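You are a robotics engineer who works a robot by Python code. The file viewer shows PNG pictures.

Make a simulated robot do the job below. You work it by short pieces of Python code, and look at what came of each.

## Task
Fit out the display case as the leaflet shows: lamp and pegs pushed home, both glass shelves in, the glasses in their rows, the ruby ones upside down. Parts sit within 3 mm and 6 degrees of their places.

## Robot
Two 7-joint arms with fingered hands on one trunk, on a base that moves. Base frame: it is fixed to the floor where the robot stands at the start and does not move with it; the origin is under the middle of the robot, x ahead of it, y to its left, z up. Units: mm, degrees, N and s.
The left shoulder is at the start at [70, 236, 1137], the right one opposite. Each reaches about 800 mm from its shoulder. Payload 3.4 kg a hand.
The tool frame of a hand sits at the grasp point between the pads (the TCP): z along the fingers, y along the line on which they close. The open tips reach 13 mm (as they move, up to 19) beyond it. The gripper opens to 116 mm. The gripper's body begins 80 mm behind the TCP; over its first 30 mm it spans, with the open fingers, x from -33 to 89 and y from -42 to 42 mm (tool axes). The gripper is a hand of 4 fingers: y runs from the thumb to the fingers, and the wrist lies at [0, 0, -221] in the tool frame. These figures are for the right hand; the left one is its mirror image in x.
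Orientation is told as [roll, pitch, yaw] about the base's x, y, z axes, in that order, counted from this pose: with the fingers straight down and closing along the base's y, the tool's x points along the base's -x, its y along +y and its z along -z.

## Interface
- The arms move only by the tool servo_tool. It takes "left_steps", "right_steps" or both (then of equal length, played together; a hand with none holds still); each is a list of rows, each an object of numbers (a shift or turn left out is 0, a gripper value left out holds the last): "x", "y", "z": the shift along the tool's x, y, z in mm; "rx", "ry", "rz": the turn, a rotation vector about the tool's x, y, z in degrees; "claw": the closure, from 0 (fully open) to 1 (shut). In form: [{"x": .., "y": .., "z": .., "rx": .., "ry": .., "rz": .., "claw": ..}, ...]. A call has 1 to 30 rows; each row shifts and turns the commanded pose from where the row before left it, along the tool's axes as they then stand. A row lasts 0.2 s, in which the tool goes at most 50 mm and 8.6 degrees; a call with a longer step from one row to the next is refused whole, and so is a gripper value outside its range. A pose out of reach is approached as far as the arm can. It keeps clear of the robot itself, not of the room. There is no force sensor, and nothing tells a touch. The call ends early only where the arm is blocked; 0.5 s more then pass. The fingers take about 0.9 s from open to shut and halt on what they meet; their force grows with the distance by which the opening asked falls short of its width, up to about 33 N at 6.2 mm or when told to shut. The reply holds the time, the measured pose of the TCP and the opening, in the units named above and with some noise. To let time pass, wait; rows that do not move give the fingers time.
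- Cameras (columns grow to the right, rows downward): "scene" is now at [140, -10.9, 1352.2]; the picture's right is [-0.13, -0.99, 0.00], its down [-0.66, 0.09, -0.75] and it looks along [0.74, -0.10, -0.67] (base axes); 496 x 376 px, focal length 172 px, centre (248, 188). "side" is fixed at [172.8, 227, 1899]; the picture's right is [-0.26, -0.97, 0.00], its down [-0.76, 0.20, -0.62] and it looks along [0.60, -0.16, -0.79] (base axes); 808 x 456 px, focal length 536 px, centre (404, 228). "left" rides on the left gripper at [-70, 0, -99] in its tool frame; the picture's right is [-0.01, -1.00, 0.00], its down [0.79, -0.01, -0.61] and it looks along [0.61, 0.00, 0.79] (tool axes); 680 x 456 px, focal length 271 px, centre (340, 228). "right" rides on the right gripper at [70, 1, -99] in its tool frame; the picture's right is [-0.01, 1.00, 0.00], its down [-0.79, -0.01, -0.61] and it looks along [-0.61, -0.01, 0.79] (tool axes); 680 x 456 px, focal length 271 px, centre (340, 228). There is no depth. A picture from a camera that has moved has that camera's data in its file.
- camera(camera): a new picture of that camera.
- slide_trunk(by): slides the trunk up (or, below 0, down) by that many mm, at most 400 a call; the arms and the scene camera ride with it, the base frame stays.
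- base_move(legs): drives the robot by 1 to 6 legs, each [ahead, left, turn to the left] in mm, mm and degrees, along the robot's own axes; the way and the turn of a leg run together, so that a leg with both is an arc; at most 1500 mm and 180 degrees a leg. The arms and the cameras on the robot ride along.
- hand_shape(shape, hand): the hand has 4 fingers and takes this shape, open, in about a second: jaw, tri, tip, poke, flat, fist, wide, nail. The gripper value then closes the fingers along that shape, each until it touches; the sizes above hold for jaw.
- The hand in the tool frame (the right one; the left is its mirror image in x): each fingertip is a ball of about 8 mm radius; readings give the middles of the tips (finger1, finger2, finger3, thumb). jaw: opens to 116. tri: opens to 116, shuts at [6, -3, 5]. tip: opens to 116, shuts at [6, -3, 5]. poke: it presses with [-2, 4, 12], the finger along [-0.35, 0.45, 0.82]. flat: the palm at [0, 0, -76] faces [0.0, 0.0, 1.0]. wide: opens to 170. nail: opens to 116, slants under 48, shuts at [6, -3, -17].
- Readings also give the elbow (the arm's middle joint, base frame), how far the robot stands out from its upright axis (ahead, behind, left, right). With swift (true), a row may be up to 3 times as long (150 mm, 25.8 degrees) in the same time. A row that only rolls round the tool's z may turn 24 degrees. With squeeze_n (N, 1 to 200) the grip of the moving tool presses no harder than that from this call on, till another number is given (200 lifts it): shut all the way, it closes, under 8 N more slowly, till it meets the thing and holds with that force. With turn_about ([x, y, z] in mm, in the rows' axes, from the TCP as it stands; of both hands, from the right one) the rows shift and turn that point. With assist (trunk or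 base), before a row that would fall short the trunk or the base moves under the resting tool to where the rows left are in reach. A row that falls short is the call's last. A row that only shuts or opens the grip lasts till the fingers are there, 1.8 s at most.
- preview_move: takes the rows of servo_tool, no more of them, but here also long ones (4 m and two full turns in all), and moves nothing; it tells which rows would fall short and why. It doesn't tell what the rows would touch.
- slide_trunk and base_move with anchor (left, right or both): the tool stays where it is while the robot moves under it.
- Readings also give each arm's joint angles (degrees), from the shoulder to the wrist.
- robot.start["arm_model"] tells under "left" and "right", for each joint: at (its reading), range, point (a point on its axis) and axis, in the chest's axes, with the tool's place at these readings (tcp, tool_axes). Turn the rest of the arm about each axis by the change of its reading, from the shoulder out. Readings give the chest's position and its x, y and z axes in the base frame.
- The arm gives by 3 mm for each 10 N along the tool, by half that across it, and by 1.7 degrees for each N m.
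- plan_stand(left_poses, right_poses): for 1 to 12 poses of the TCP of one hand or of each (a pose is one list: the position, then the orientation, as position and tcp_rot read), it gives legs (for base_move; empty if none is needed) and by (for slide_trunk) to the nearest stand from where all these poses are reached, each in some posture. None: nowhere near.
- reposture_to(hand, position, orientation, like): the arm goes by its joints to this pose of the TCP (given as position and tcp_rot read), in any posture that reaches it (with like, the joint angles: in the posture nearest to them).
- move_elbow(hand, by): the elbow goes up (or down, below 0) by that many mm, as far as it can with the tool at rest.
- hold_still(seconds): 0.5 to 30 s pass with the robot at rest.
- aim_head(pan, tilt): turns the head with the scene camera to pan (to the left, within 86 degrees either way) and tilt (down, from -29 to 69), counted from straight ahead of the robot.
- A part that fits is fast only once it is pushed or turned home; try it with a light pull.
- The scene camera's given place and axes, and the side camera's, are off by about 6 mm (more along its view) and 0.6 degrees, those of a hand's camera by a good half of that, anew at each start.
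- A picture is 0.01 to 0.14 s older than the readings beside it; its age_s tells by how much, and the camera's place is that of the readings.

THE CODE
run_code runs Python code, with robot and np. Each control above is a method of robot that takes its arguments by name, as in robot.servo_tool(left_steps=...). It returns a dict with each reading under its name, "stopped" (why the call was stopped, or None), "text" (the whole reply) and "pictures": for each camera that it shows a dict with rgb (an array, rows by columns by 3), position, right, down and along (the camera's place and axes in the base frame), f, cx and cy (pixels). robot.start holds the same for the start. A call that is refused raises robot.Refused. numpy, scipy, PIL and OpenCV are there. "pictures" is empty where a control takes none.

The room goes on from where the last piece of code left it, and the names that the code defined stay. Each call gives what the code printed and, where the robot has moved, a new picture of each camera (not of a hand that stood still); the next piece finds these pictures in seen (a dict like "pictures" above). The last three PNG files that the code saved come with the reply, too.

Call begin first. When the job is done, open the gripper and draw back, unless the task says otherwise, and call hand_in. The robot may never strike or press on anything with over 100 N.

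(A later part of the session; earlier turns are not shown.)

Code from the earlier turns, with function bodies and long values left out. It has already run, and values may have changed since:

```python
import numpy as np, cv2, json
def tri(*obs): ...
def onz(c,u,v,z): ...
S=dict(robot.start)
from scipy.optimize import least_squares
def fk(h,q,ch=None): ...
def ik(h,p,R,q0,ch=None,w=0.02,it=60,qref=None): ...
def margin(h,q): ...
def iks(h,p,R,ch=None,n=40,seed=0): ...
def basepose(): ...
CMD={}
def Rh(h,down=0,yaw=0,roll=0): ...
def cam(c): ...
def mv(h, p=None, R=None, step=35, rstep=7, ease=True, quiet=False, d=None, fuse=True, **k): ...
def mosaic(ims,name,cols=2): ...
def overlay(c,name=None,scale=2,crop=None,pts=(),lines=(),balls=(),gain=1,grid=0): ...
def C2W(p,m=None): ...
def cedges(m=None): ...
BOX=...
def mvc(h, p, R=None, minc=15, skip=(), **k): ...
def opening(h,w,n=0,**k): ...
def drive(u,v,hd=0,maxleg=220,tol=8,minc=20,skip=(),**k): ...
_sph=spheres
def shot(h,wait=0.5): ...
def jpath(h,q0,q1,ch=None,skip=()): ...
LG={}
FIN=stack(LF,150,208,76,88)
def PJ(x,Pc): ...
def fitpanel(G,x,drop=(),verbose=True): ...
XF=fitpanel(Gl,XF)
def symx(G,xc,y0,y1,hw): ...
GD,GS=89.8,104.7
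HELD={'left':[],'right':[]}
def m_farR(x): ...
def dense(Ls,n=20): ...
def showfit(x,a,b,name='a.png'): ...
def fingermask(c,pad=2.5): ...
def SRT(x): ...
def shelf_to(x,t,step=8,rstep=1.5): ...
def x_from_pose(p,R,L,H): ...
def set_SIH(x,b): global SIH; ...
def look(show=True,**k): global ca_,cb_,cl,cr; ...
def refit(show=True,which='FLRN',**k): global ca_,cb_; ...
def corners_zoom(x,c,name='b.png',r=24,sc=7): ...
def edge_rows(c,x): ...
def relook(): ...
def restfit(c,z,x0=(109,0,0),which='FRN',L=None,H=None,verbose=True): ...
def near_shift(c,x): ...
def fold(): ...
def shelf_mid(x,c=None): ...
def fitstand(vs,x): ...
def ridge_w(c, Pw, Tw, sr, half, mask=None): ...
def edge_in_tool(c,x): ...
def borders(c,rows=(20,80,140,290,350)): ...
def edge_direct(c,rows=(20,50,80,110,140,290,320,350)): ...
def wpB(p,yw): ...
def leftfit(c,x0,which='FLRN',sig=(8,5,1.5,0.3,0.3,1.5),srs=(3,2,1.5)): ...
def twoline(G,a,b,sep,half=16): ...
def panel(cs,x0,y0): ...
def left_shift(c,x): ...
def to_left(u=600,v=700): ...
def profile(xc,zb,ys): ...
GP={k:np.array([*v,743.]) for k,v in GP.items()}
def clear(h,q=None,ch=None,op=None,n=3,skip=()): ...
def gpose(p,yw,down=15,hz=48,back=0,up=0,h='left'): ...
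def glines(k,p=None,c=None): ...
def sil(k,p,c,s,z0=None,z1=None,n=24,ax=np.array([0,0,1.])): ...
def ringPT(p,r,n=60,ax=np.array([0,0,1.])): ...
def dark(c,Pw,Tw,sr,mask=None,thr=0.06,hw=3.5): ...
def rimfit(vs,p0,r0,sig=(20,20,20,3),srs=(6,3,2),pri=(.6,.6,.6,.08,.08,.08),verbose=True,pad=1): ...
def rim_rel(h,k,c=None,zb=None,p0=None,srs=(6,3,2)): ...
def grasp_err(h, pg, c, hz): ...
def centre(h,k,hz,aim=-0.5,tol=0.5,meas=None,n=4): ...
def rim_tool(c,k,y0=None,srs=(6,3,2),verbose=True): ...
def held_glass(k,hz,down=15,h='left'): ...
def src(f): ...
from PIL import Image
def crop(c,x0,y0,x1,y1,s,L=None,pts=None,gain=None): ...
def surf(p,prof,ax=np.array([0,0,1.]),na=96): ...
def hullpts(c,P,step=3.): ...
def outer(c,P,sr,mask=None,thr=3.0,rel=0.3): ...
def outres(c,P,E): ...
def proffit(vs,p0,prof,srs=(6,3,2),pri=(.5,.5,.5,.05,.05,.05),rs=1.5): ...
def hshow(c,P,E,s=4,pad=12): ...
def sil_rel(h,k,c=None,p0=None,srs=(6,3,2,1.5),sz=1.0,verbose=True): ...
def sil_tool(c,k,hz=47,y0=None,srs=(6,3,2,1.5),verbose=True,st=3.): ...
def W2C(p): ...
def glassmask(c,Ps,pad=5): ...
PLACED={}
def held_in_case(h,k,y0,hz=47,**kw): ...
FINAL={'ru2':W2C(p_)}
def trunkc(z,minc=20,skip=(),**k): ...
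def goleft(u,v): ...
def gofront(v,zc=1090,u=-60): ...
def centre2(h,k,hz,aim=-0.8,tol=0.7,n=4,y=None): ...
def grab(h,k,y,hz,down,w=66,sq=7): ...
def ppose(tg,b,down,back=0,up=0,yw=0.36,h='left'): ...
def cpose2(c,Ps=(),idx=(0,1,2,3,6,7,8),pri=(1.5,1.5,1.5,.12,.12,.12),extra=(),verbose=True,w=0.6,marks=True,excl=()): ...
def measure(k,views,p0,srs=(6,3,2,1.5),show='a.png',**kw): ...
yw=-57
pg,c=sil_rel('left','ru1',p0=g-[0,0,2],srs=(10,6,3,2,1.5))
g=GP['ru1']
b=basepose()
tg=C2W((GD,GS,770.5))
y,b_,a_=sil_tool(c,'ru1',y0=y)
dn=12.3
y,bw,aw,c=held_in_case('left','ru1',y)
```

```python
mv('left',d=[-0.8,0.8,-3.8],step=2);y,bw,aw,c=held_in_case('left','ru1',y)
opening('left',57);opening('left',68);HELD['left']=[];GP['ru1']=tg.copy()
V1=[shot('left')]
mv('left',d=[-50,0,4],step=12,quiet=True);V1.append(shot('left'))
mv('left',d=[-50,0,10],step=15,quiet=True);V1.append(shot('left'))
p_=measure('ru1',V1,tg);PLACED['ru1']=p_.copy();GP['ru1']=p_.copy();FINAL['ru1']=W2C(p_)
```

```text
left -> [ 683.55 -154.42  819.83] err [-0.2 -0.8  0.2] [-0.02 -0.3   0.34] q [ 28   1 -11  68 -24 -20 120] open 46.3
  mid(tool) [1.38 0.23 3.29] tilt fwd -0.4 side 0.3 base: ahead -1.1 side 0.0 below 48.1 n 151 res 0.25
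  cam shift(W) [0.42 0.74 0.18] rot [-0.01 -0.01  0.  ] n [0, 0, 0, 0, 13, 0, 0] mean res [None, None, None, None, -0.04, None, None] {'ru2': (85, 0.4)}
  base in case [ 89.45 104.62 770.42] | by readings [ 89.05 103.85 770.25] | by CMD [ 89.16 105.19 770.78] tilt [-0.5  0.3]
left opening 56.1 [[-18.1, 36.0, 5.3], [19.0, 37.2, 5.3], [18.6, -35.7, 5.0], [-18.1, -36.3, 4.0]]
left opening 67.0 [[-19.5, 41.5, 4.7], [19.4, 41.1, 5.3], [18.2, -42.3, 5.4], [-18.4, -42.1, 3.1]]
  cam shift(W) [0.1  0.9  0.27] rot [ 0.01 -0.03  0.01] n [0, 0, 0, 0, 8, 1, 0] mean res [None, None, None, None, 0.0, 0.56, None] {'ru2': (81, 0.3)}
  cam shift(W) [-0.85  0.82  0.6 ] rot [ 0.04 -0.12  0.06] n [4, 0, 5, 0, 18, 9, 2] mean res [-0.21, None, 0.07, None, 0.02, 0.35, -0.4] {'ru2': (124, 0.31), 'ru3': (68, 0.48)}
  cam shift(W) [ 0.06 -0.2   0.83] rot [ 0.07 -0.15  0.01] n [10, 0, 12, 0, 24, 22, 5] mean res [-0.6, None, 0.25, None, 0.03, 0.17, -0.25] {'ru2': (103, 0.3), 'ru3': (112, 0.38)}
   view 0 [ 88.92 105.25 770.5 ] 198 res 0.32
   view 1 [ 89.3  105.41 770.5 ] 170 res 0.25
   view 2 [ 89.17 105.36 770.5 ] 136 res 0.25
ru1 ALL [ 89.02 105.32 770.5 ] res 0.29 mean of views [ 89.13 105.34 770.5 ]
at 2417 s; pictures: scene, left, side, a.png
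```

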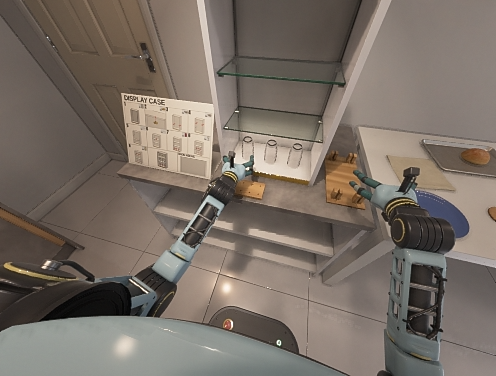

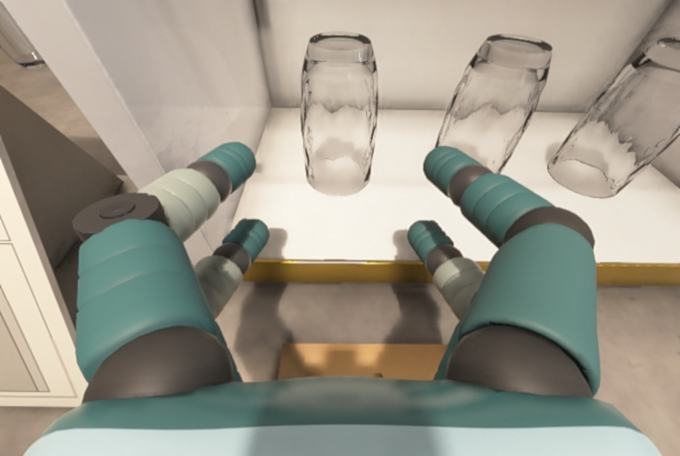

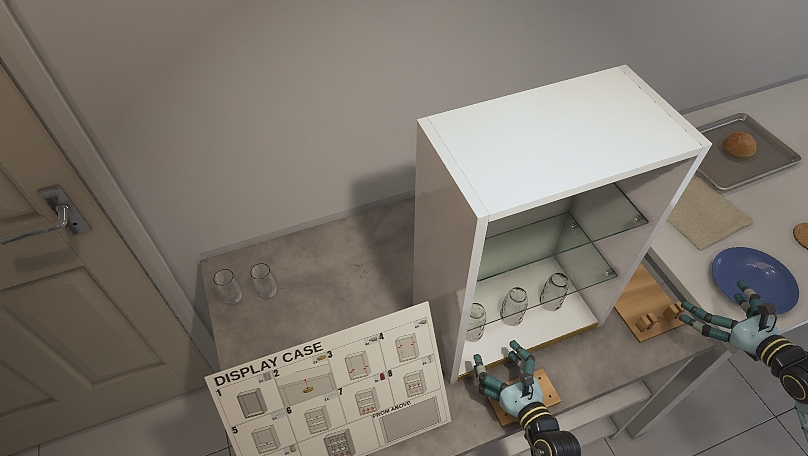

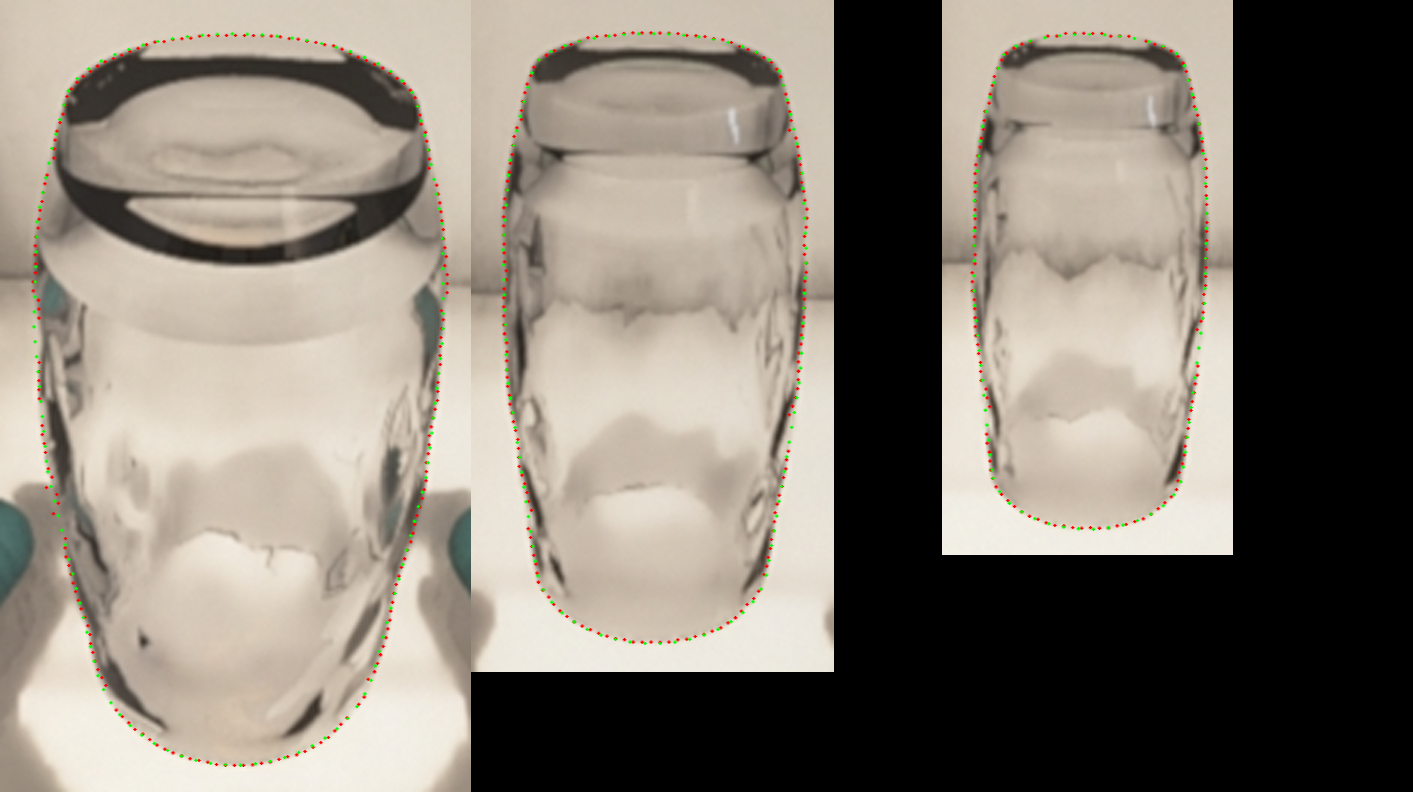

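```python
mvc('left',C2W((-70,GS,865)),Rh('left',12,0),step=20);mvc('left',[515,-150,900],Rh('left',12,0),step=25);drive(-62,-450,0)
VR=[]
for d,lat,z,dn,yw in[(-60,0,860,12,0),(-30,0,835,8,0),(-30,45,835,8,-12),(-30,-45,835,8,12)]:
    mvc('left',C2W((d,lat,z)),Rh('left',dn,yw),step=20,minc=12);VR.append(shot('left'))
for k in('ru1','ru2','ru3'): measure(k,VR,PLACED[k],marks=False,show=None,verbose=(k=='ru1'))
mosaic(VR,'a.png')
```

```text
left -> [ 527.42 -155.85  865.  ] err [-0.2  0.2 -0.2] [ 0.06 -0.2  -0.11] q [ -1   9 -14 116 -20 -39 117] open 67.4
   clear [(64, 'tip', 'caseL'), (81, 'tip', 'block'), (81, 'tip', 'leaf2')] elbow [ 31. -69. 823.]
left -> [ 515. -150.  900.] err [-0.  -0.6  0.5] [ 0.06 -0.3  -0.01] q [ -1  12 -14 124 -16 -46 115] open 67.4
   clear [(74, 'tip', 'caseL'), (86, 'tip', 'leaf3'), (87, 'tip', 'shelf1')] elbow [ 32. -57. 825.]
base [ -62.3 -451.2    0.3] legs 1 t 2421.6 clear (77, 'tip', 'caseL', 'left')
left -> [ 538.08 -260.49  860.  ] err [-0.8  1.6  0.1] [ 0.06 -0.2  -0.11] q [  0   9 -13 114 -19 -37 117] open 67.4
   clear [(78, 'tip', 'block'), (83, 'box', 'table'), (87, 'tip', 'caseB')] elbow [  39. -177.  823.]
left -> [ 568.08 -260.3   835.  ] err [-1.8  0.4 -1.3] [ 0.01 -0.   -0.1 ] q [  3   4 -11 102 -25 -24 119] open 67.4
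   clear [(35, 'box', 'block'), (46, 'box', 'table'), (47, 'tip', 'caseB')] elbow [  49. -198.  823.]
left -> [ 567.8 -215.3  835. ] err [-1.4  2.5 -0.3] [-0.02 -0.1   0.2 ] q [  6  31 -17 101   2 -16 120] open 67.9
   clear [(35, 'box', 'block'), (44, 'tip', 'caseB'), (48, 'box', 'table')] elbow [ 59. -79. 857.]
left -> [ 568.36 -305.3   835.  ] err [-0.7  1.9 -0. ] [ 0.21 -0.26 -0.21] q [  6  -8 -17  95 -62 -35 144] open 68.0
   clear [(42, 'tip', 'caseB'), (47, 'box', 'table'), (53, 'finger', 'block')] elbow [  65. -259.  825.]
  cam shift(W) [0.79 2.5  1.61] rot [ 0.01  0.08 -0.11] n [14, 14, 13, 16, 25, 7, 12] mean res [0.13, 0.49, -0.11, -0.29, -0.06, 0.0, -0.19] {}
  cam shift(W) [0.73 1.57 0.78] rot [-0.06 -0.01  0.03] n [7, 8, 8, 10, 25, 9, 11] mean res [-0.07, 0.56, 0.07, -0.31, -0.12, 0.15, -0.13] {}
  cam shift(W) [0.89 0.63 0.93] rot [ 0.02 -0.16 -0.  ] n [10, 3, 10, 12, 24, 8, 24] mean res [-0.27, -0.1, 0.19, 0.04, -0.04, 0.16, -0.02] {}
  cam shift(W) [0.58 1.79 0.9 ] rot [ 0.    0.06 -0.14] n [7, 7, 9, 11, 25, 23, 13] mean res [0.27, 1.13, -0.06, -0.25, -0.11, 0.03, -0.3] {}
   view 0 [ 88.94 105.9  770.5 ] 82 res 0.26
   view 1 [ 88.84 105.44 770.5 ] 87 res 0.24
   view 2 [ 89.61 105.34 770.5 ] 111 res 0.25
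   view 3 [ 87.7  104.39 770.5 ] 91 res 0.22
ru1 ALL [ 88.95 105.51 770.5 ] res 0.38 mean of views [ 88.77 105.27 770.5 ]
   view 0 [ 91.22   1.22 770.5 ] 100 res 0.23
   view 1 [ 91.33   0.75 770.5 ] 119 res 0.30
   view 2 [ 91.14   0.09 770.5 ] 117 res 0.28
   view 3 [ 91.23   0.96 770.5 ] 117 res 0.26
ru2 ALL [ 90.78   0.74 770.5 ] res 0.42 mean of views [ 91.23   0.76 770.5 ]
   view 0 [  90.89 -105.11  770.5 ] 85 res 0.32
   view 1 [  89.89 -104.89  770.5 ] 88 res 0.26
   view 2 [  89.72 -104.96  770.5 ] 96 res 0.23
   view 3 [  91.56 -105.41  770.5 ] 108 res 0.35
ru3 ALL [  90.36 -105.2   770.5 ] res 0.37 mean of views [  90.52 -105.09  770.5 ]
at 2430 s; pictures: scene, right, left, side, a.png
```

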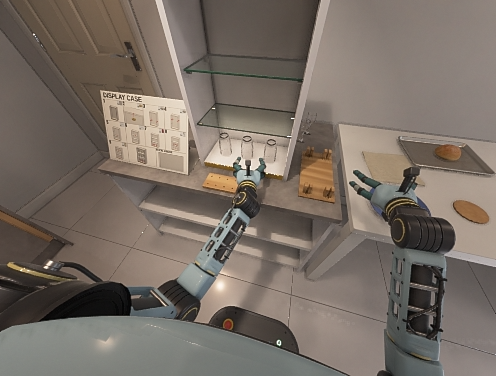

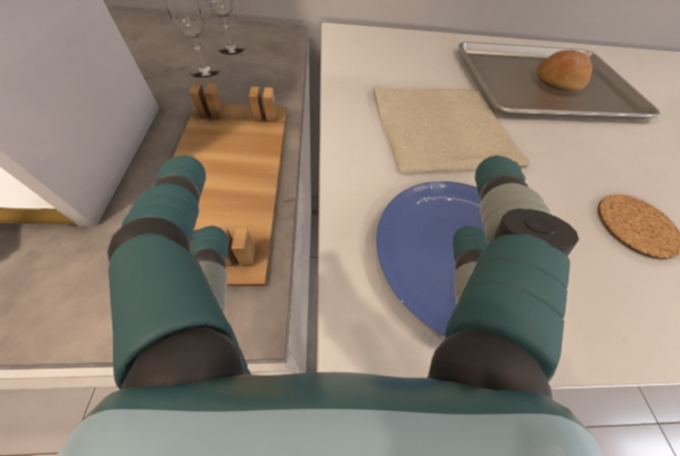

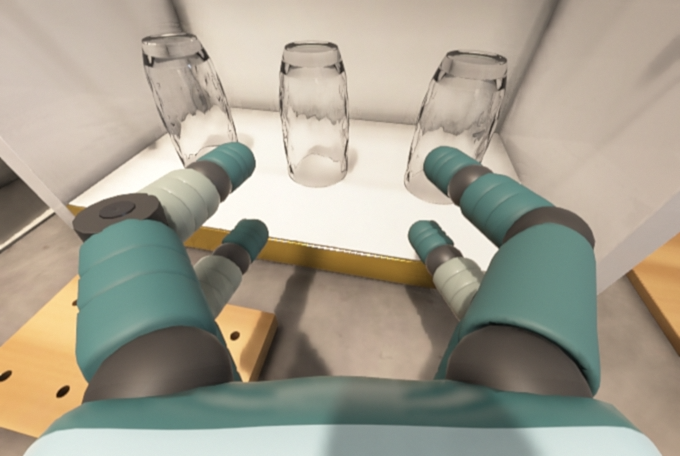

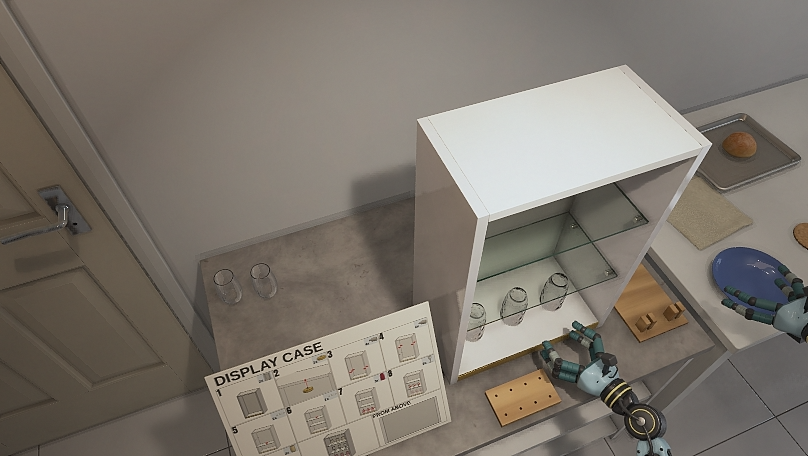

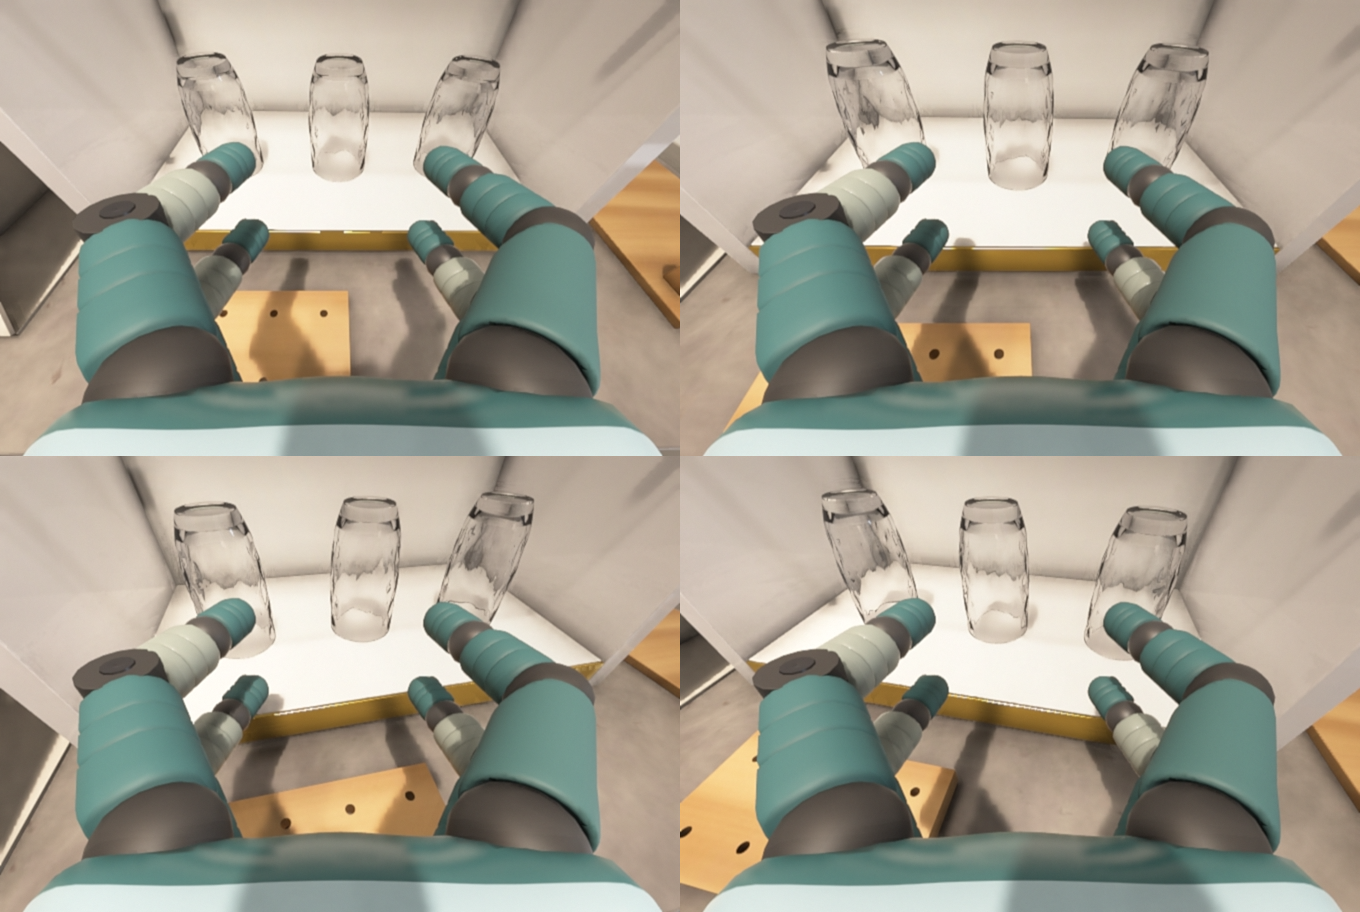

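View /workdir/runs/start0/fin.png

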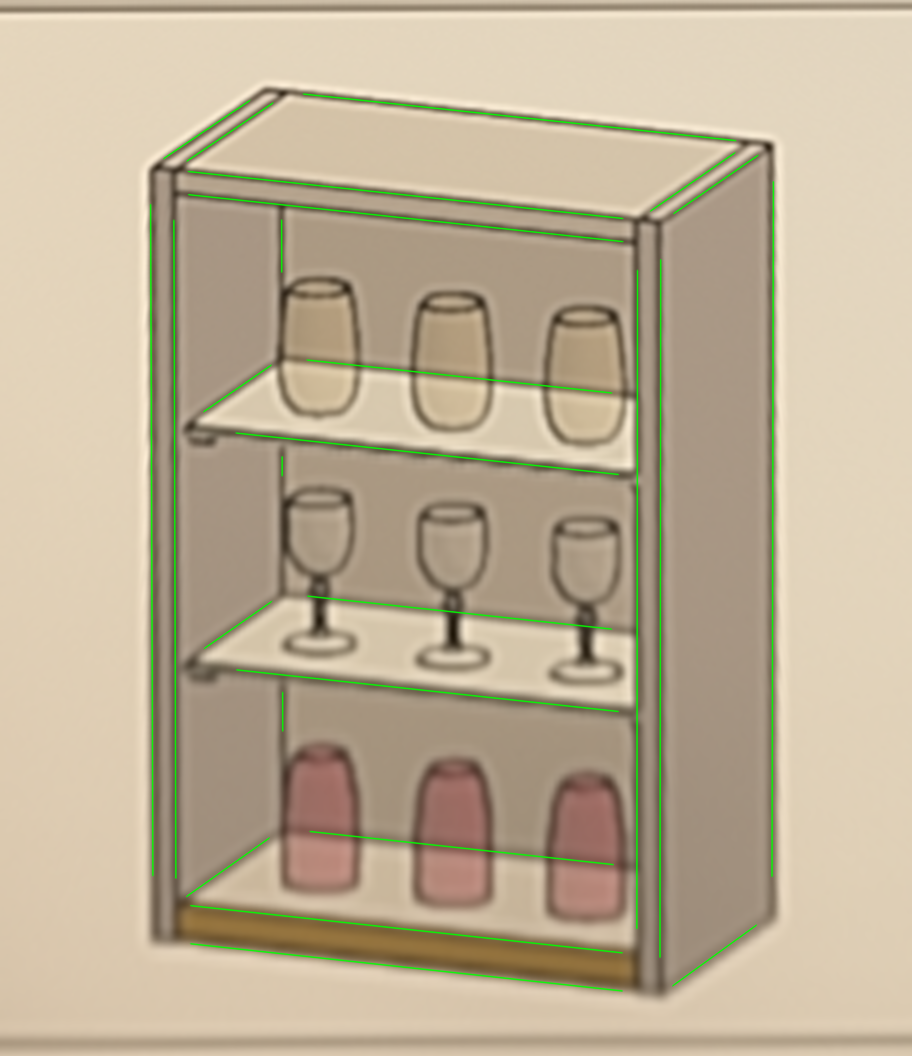

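```python
import linecache
ks=[k for k in linecache.cache if str(k).startswith('code')]
print(len(ks))
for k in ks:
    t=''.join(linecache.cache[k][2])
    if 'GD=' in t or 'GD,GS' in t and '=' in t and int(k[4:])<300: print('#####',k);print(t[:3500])
```

```text
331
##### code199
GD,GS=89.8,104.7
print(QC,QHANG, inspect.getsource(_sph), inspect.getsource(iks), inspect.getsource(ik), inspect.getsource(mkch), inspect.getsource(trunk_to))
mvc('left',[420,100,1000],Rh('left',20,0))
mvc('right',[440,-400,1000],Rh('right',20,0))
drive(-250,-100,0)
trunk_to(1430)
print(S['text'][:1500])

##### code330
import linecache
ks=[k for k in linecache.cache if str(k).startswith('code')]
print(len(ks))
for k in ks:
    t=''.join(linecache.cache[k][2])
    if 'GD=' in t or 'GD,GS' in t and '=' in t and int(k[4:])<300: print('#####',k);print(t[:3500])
at 2430 s; pictures: none, as the robot has not moved
```

```python
Gl=FIN.mean(2);XF_=fitpanel(Gl,XF.copy())
OBS={}
for nm,xs_,y0,y1,hw,z in [('amber',(319,452,585),275,420,46,1175),('stem',(319,452,585),485,660,42,1005),('stemonly',(319,452,585),580,660,40,975),('ruby',(320,453,586),740,895,44,820)]:
    o=[symx(Gl,x_,y0+14*i,y1+14*i,hw) for i,x_ in enumerate(xs_)];OBS[nm]=([v[0] for v in o],z)
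    d=least_squares(lambda y:PJ(XF_,np.array([[y[0],y[1],z],[y[0],0,z],[y[0],y[2],z]]))[:,0]-[v[0] for v in o],[90,105,-105]).x
    print(nm,np.round(o,2).tolist(),'depth,latL,latR',d)
import io,contextlib
for drop in[('v1','v2','v3','v4','v5','ib','ib2','ib3'),('s1','s2','s3','s4','s5','fl','shl1','shl2'),('v1','v4','s1','s4'),('v2','v3','s2','s3')]:
    with contextlib.redirect_stdout(io.StringIO()): X_=fitpanel(Gl,XF_.copy(),drop=drop,verbose=False)
    print(drop,X_[11:].round(1),[least_squares(lambda y:PJ(X_,np.array([[y[0],y[1],z],[y[0],0,z],[y[0],-y[1],z]]))[:,0]-o,[90,105]).x.round(1).tolist() for o,z in OBS.values()])
print(LG.keys(),[len(v) for v in LG.values()]);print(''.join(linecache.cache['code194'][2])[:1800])
```

```text
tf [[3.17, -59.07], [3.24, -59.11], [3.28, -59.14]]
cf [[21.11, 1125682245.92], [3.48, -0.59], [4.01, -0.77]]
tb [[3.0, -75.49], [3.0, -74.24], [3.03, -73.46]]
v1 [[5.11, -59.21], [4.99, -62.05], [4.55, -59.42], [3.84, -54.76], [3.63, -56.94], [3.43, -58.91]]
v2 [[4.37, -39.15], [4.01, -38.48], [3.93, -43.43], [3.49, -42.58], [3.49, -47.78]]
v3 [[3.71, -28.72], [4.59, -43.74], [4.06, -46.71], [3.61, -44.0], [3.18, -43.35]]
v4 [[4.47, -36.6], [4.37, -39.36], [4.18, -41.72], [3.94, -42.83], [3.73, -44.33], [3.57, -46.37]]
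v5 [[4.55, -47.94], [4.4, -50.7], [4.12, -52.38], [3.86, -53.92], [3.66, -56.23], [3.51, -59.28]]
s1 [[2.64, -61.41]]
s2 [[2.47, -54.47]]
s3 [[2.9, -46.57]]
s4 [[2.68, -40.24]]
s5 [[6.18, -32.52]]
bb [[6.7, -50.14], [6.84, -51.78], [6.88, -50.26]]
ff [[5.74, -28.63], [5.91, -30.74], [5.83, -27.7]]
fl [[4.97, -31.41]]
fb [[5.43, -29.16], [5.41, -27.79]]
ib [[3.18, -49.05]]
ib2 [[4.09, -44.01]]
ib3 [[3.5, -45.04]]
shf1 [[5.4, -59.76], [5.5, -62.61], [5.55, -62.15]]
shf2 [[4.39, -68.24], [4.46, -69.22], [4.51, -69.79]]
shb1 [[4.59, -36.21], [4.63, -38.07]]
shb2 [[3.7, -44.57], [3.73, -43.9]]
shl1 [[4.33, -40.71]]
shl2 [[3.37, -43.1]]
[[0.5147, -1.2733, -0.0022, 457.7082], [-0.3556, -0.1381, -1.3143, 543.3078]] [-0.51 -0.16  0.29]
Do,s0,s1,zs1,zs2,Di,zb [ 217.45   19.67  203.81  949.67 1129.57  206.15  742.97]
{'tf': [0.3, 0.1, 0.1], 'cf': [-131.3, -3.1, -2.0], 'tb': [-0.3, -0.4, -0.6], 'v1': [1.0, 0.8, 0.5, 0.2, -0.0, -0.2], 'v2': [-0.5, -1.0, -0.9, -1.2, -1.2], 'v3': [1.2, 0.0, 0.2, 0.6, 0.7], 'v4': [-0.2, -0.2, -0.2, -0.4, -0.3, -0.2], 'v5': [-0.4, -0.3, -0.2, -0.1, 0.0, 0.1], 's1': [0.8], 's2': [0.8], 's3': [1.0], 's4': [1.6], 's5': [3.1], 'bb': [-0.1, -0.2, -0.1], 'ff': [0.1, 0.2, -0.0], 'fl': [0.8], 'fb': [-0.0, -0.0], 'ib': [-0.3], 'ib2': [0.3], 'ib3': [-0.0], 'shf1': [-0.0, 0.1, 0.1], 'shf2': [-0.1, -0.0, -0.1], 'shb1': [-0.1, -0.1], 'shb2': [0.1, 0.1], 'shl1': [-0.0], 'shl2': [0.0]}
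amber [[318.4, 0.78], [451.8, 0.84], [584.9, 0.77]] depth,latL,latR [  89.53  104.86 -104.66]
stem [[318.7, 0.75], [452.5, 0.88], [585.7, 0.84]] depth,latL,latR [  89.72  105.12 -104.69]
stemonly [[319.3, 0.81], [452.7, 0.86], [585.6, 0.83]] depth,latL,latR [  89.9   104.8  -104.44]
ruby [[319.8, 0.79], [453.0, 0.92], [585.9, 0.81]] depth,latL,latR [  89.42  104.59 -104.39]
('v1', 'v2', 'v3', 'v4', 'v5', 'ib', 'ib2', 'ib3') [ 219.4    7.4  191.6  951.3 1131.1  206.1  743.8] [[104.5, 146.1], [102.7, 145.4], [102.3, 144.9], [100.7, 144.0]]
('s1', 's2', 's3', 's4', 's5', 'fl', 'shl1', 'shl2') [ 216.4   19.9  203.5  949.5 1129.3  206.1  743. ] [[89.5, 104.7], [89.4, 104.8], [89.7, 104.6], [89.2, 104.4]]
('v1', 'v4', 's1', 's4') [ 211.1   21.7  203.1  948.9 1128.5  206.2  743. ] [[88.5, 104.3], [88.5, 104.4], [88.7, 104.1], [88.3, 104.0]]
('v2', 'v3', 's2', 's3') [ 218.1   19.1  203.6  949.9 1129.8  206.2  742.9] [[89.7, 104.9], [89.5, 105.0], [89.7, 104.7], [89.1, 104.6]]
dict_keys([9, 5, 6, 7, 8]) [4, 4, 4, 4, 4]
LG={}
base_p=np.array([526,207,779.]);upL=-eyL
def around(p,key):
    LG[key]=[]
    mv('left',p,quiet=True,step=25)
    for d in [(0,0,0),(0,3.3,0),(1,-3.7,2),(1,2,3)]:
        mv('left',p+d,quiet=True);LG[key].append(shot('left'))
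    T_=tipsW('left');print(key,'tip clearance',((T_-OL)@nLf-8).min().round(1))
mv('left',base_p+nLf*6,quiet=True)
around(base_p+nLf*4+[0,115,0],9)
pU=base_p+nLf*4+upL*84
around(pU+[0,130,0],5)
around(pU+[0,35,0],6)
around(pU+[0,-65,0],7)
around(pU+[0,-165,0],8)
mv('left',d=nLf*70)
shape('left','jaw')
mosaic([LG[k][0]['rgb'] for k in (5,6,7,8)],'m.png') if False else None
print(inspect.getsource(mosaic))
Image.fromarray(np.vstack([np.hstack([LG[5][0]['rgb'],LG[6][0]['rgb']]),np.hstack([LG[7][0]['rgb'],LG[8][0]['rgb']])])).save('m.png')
at 2430 s; pictures: none, as the robot has not moved
```

```python
GD=89.9
for k,p in dict(ru1=(88.95,105.35),ru2=(90.7,0.55),ru3=(90.4,-105.4)).items(): PLACED[k]=C2W((*p,770.5));GP[k]=PLACED[k].copy();FINAL[k]=np.array(p)
mvc('left',C2W((-60,0,860)),Rh('left',12,0),step=20,minc=12);mvc('left',[515,-260,905],Rh('left',12,0),step=25)
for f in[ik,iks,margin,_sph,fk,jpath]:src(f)
print([j['range'] for j in robot.start['arm_model']['right']['joints']] if 'joints' in robot.start['arm_model']['right'] else robot.start['arm_model']['right'])
```

```text
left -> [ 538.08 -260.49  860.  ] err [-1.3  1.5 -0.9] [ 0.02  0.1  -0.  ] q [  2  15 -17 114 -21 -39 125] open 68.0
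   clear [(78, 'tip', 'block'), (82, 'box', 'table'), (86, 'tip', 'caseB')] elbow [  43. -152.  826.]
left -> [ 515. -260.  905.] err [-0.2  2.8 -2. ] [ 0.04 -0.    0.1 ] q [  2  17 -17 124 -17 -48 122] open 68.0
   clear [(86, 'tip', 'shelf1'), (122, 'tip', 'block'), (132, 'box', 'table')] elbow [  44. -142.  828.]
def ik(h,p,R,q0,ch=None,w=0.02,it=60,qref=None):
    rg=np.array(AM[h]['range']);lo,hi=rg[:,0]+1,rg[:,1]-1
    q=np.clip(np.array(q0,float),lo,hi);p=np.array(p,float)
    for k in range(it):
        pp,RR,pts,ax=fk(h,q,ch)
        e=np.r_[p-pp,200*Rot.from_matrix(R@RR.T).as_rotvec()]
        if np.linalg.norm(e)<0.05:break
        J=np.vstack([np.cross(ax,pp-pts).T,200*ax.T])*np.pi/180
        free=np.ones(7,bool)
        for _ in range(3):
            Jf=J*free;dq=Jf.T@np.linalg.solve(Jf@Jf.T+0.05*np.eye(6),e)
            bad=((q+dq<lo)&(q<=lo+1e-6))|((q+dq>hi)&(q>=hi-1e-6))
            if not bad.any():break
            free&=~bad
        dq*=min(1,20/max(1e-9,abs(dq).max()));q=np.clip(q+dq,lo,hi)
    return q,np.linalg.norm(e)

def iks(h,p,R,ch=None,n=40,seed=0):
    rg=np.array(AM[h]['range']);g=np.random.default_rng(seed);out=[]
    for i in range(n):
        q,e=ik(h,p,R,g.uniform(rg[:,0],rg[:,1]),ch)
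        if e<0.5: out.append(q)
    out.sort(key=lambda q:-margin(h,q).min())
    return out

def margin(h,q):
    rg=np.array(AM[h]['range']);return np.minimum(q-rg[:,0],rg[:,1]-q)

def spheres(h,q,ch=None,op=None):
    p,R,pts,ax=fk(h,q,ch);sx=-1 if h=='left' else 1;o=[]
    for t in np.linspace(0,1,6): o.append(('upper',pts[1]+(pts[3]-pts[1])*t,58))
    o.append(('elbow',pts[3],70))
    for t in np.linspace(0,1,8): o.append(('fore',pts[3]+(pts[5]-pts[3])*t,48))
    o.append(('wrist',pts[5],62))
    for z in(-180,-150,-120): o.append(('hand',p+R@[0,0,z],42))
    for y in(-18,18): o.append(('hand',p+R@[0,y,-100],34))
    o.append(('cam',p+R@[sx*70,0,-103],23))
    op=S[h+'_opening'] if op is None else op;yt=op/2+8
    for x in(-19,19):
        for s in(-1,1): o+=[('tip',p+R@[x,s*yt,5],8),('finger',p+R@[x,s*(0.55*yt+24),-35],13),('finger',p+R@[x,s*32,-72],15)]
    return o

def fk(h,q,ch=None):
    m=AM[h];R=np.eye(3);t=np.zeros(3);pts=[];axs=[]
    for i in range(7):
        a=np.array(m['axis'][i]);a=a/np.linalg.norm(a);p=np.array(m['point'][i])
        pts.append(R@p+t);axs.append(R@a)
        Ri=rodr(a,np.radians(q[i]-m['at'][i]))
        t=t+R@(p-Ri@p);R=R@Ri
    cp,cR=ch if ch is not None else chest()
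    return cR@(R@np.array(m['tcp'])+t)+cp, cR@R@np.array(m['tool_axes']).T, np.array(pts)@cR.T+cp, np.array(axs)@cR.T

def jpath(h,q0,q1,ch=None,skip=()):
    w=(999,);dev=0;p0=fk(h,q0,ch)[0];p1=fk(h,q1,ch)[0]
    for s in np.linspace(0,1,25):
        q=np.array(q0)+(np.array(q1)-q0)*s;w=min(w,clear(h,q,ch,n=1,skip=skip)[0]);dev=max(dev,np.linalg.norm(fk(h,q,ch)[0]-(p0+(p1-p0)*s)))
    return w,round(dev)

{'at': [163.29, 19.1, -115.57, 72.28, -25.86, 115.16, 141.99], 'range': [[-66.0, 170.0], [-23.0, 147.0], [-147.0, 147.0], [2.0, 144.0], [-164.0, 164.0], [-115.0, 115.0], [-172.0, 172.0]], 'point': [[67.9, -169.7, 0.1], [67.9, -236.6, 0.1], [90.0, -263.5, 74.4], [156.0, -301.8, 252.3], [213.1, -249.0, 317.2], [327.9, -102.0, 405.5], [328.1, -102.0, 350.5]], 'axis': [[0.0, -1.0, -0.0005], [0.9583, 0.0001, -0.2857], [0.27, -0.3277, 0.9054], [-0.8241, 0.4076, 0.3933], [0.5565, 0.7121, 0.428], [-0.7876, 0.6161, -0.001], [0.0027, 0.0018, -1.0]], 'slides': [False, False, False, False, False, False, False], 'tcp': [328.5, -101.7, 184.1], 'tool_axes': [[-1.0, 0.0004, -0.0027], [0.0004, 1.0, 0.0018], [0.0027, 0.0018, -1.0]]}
at 2433 s; pictures: scene, left, side
```

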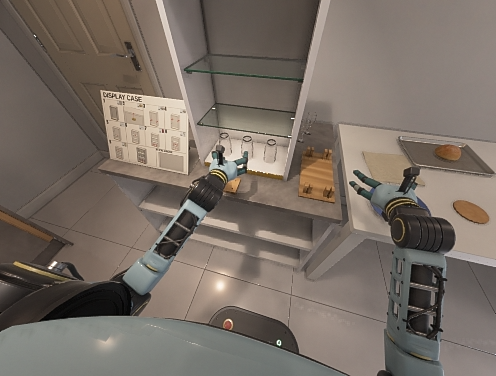

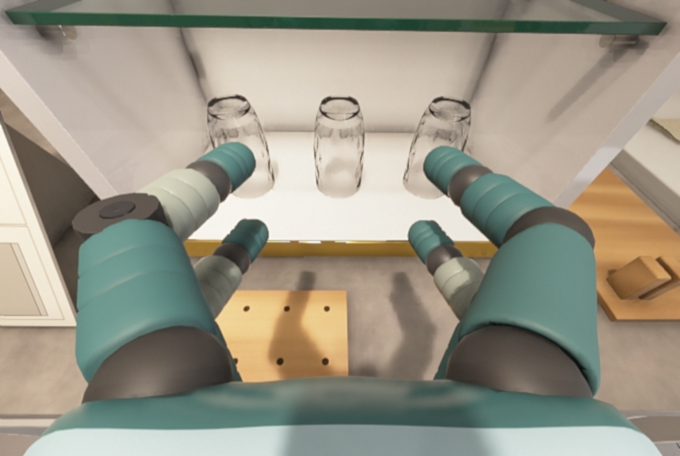

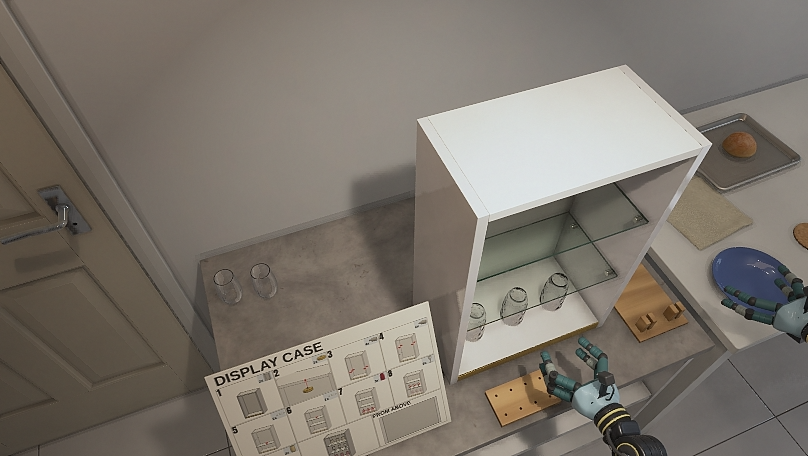

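```python
print(CMD['right'][0],S['right_joint angles'])
RV=[shot('right')]
mvc('right',[600,-640,1000],Rh('right',12,10),step=30);RV.append(shot('right'))
mvc('right',[690,-620,1000],Rh('right',10,22),step=30);RV.append(shot('right'))
def boxl(b):
    u0,u1,v0,v1,z0,z1=b;return dense([[np.array(p,float) for p in[(u0,v0,z1),(u1,v0,z1),(u1,v1,z1),(u0,v1,z1),(u0,v0,z1)]]],40)
L=boxl(BOX['table'])+boxl(BOX['table2'])+boxl(BOX['rack'])
mosaic([overlay(c,None,1.4,lines=L+sum([glines(k,c=c) for k in('st1','st2','st3','am3')],[])) for c in RV]+[overlay(cam('scene'),None,1.7,lines=L)],'a.png')
```

```text
[ 498.68 -719.28  917.8 ] [0.0, 9.3, 0.3, 129.8, -0.2, -59.8, 94.4]
right -> [ 600. -640. 1000.] err [-0.4  3.3 -1. ] [-0.22 -0.04 -0.08] q [ 25   7  -6 110  10 -55  91] open 115.4
   clear [(103, 'tip', 'caseR'), (130, 'tip', 'shelf1'), (135, 'tip', 'pegRF1')] elbow [ 147. -715.  855.]
right -> [ 690. -620. 1000.] err [ 0.2  1.4 -0.8] [-0.18 -0.07 -0.18] q [ 42  11 -10  80  36 -42  73] open 115.4
   clear [(88, 'tip', 'caseR'), (114, 'tip', 'shelf1'), (118, 'tip', 'pegRF1')] elbow [ 209. -735.  915.]
at 2439 s; pictures: scene, right, side, a.png
```

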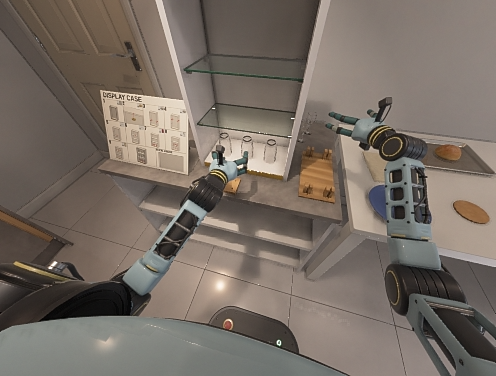

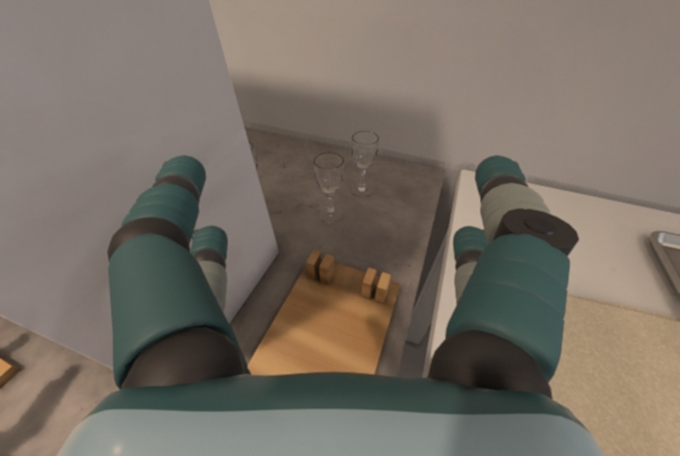

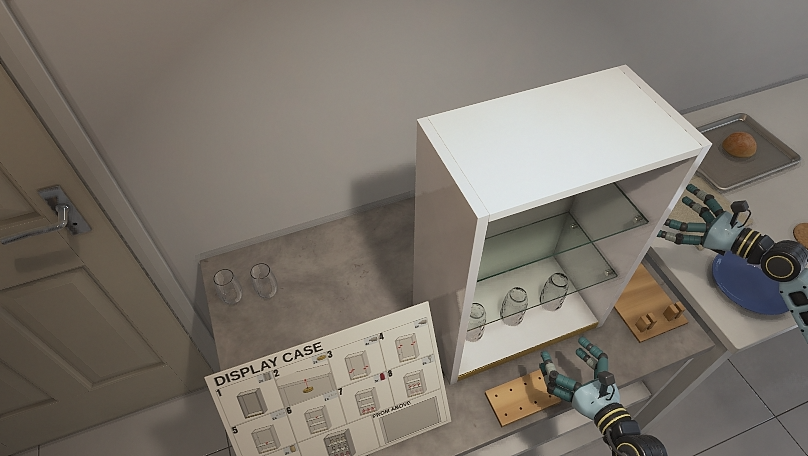

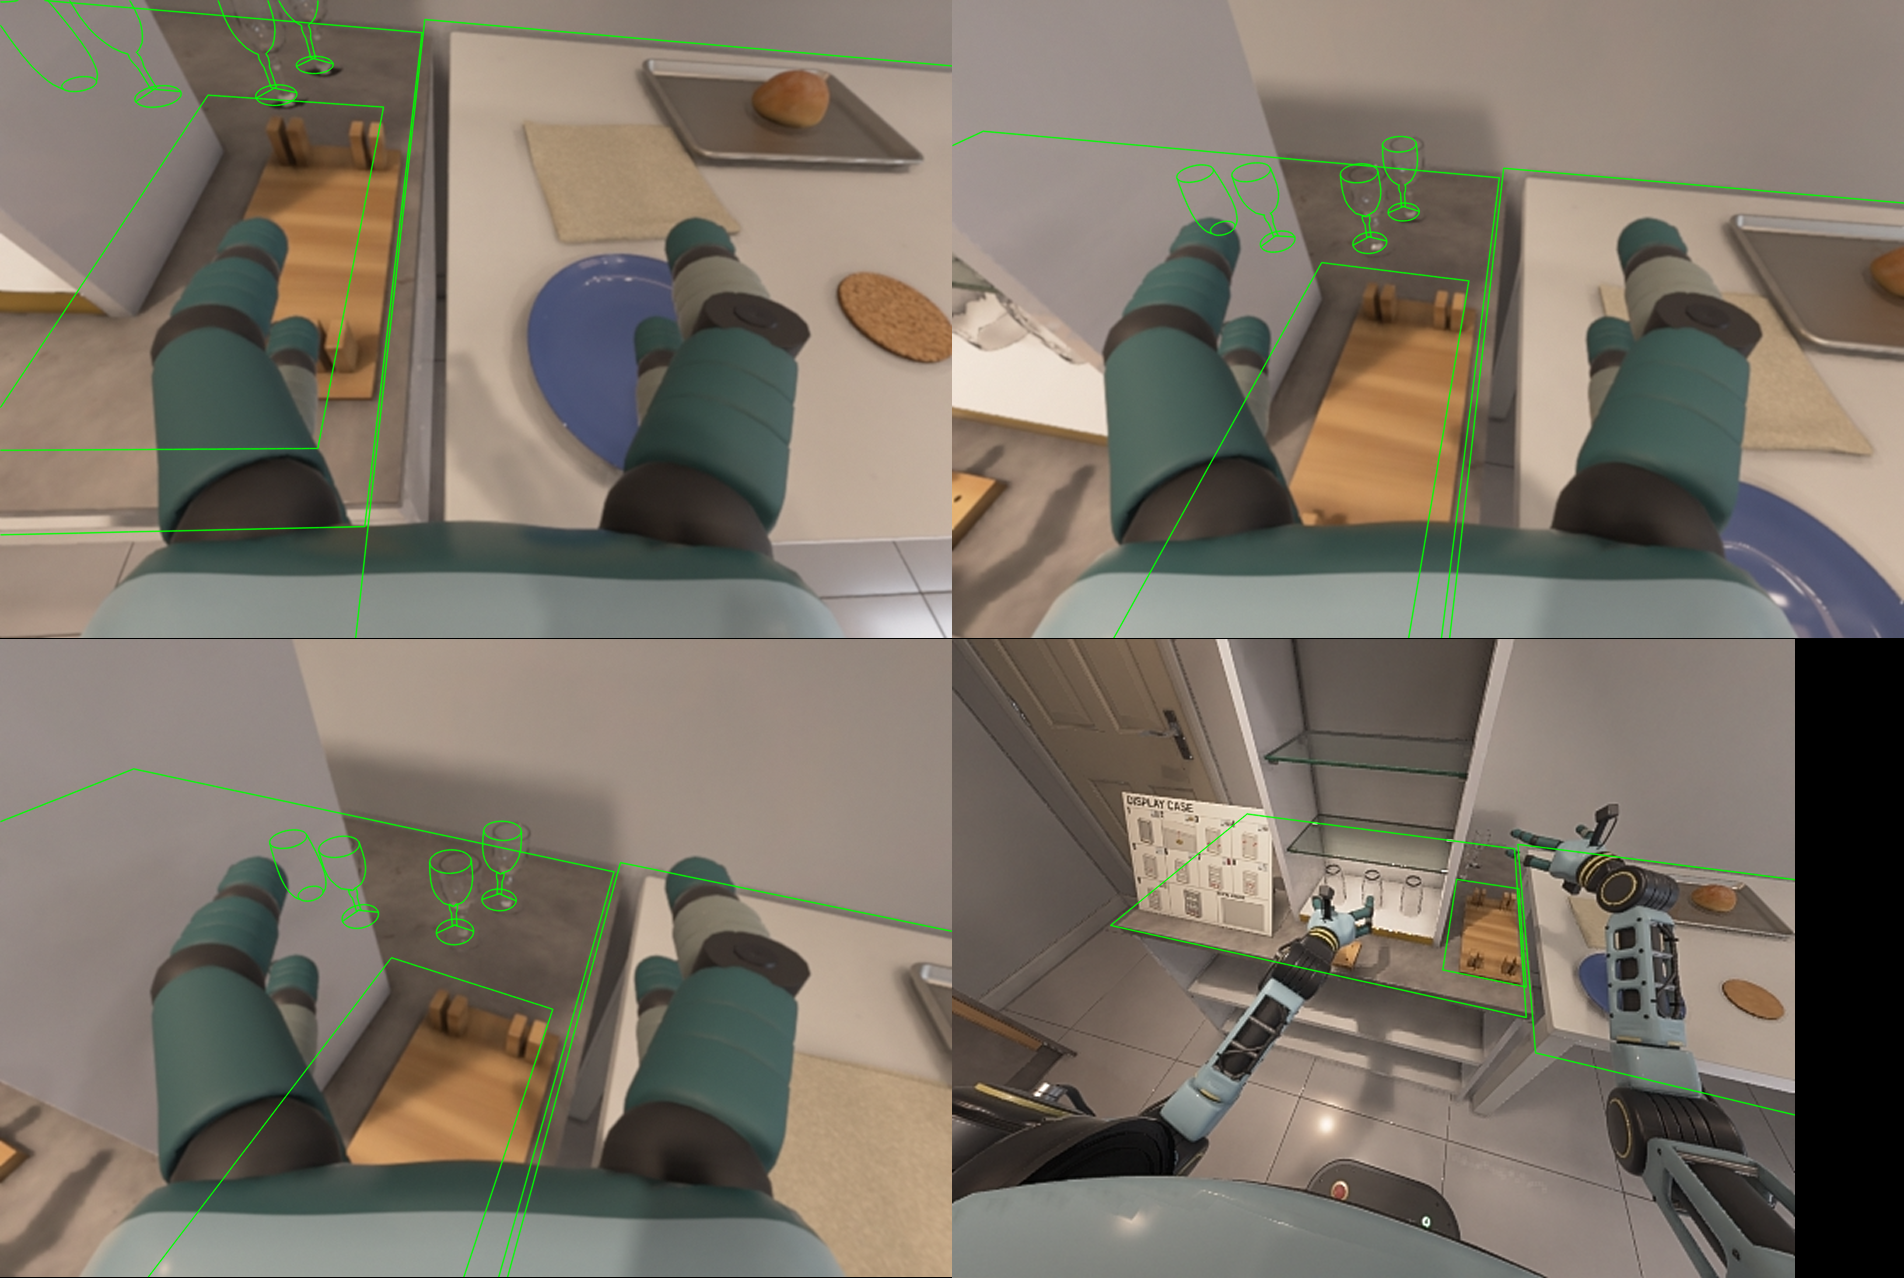

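```python
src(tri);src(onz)
def T3(*uv): return tri([(c,u/1.4,v/1.4) for c,(u,v) in zip(RV,uv)])
try:
    print('t2 corner',T3((450,32),(573,178),(645,240)))
    for uv in[((278,120),(418,287),(440,357)),((376,122),(509,294),(539,385))]: print('post',T3(*uv))
    print('cloth',T3((526,122),(651,287)),T3((740,232),(919,452)))
    print('tray',T3((645,62),(782,217)))
except Exception as e: print(e)
for k,p0 in[('st2',[930,-495,850]),('st3',[1015,-528,850])]: rimfit(RV[1:],np.array(p0,float),22.5)
```

```text
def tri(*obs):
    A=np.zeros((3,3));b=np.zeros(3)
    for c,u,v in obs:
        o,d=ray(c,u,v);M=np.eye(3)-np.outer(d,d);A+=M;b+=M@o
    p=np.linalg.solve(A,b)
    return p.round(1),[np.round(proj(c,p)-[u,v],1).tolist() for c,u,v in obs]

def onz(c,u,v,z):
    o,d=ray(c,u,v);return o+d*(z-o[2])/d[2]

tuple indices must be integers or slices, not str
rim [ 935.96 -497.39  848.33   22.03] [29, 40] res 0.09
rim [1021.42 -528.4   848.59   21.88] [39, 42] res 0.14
at 2439 s; pictures: none, as the robot has not moved
```

```python
def T3(*uv): return tri(*[(c,u/1.4,v/1.4) for c,(u,v) in zip(RV,uv)])
print('t2 corner',T3((450,32),(573,178),(645,240)))
for uv in[((278,120),(418,287),(440,357)),((376,122),(509,294),(539,385))]: print('post',T3(*uv))
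print('cloth',T3((526,122),(651,287)),T3((740,232),(919,452)))
print('tray',T3((645,62),(782,217)))
z2=T3((450,32),(573,178),(645,240))[0][2]
for nm,u,v in[('t2 front',900,541),('t2 left',447,480),('plate left',528,340),('plate far',610,255),('tray near-left',692,163),('bread',790,125),('coaster',840,300)]: print(nm,onz(RV[0],u/1.4,v/1.4,z2).round())
for nm,u,v in[('side corner',402,502),('rack corner',372,397),('rack far',401,152)]: print(nm,onz(RV[0],u/1.4,v/1.4,743).round())
sc_=cam('scene');print('t2 corner scene',onz(sc_,601/1.7,397/1.7,z2).round(), 'leg foot',onz(sc_,307,278,0).round(),'base front',onz(sc_,252,307,250).round())
overlay(sc_,'a.png',3,crop=(180,170,496,376),grid=20)
```

```text
t2 corner (array([1135. , -705.5,  751.2]), [[-0.3, -0.2], [0.5, 0.7], [-0.2, -0.6]])
post (array([ 801.9, -534.7,  788.8]), [[-2.1, 0.3], [1.4, -0.1], [0.3, -0.2]])
post (array([ 804.9, -633.7,  792.2]), [[-0.0, -0.1], [-0.5, 0.1], [0.6, 0.1]])
cloth (array([ 880.4, -802.3,  759.2]), [[-0.1, 0.0], [0.1, -0.0]]) (array([  717.6, -1023.3,   747. ]), [[-0.2, 0.1], [0.3, -0.0]])
tray (array([ 1060.4, -1003.9,   762. ]), [[0.1, -0.1], [-0.2, 0.1]])
t2 front [  429. -1012.   751.]
t2 left [ 471. -712.  751.]
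plate left [ 577. -776.  751.]
plate far [ 674. -867.  751.]
tray near-left [  829. -1005.   751.]
bread [  931. -1186.   751.]
coaster [  627. -1084.   751.]
side corner [ 459. -683.  743.]
rack corner [ 531. -655.  743.]
rack far [ 829. -653.  743.]
t2 corner scene [ 409. -706.  751.] leg foot [ 448. -744.    0.] base front [ 168. -423.  250.]
at 2439 s; pictures: a.png
```

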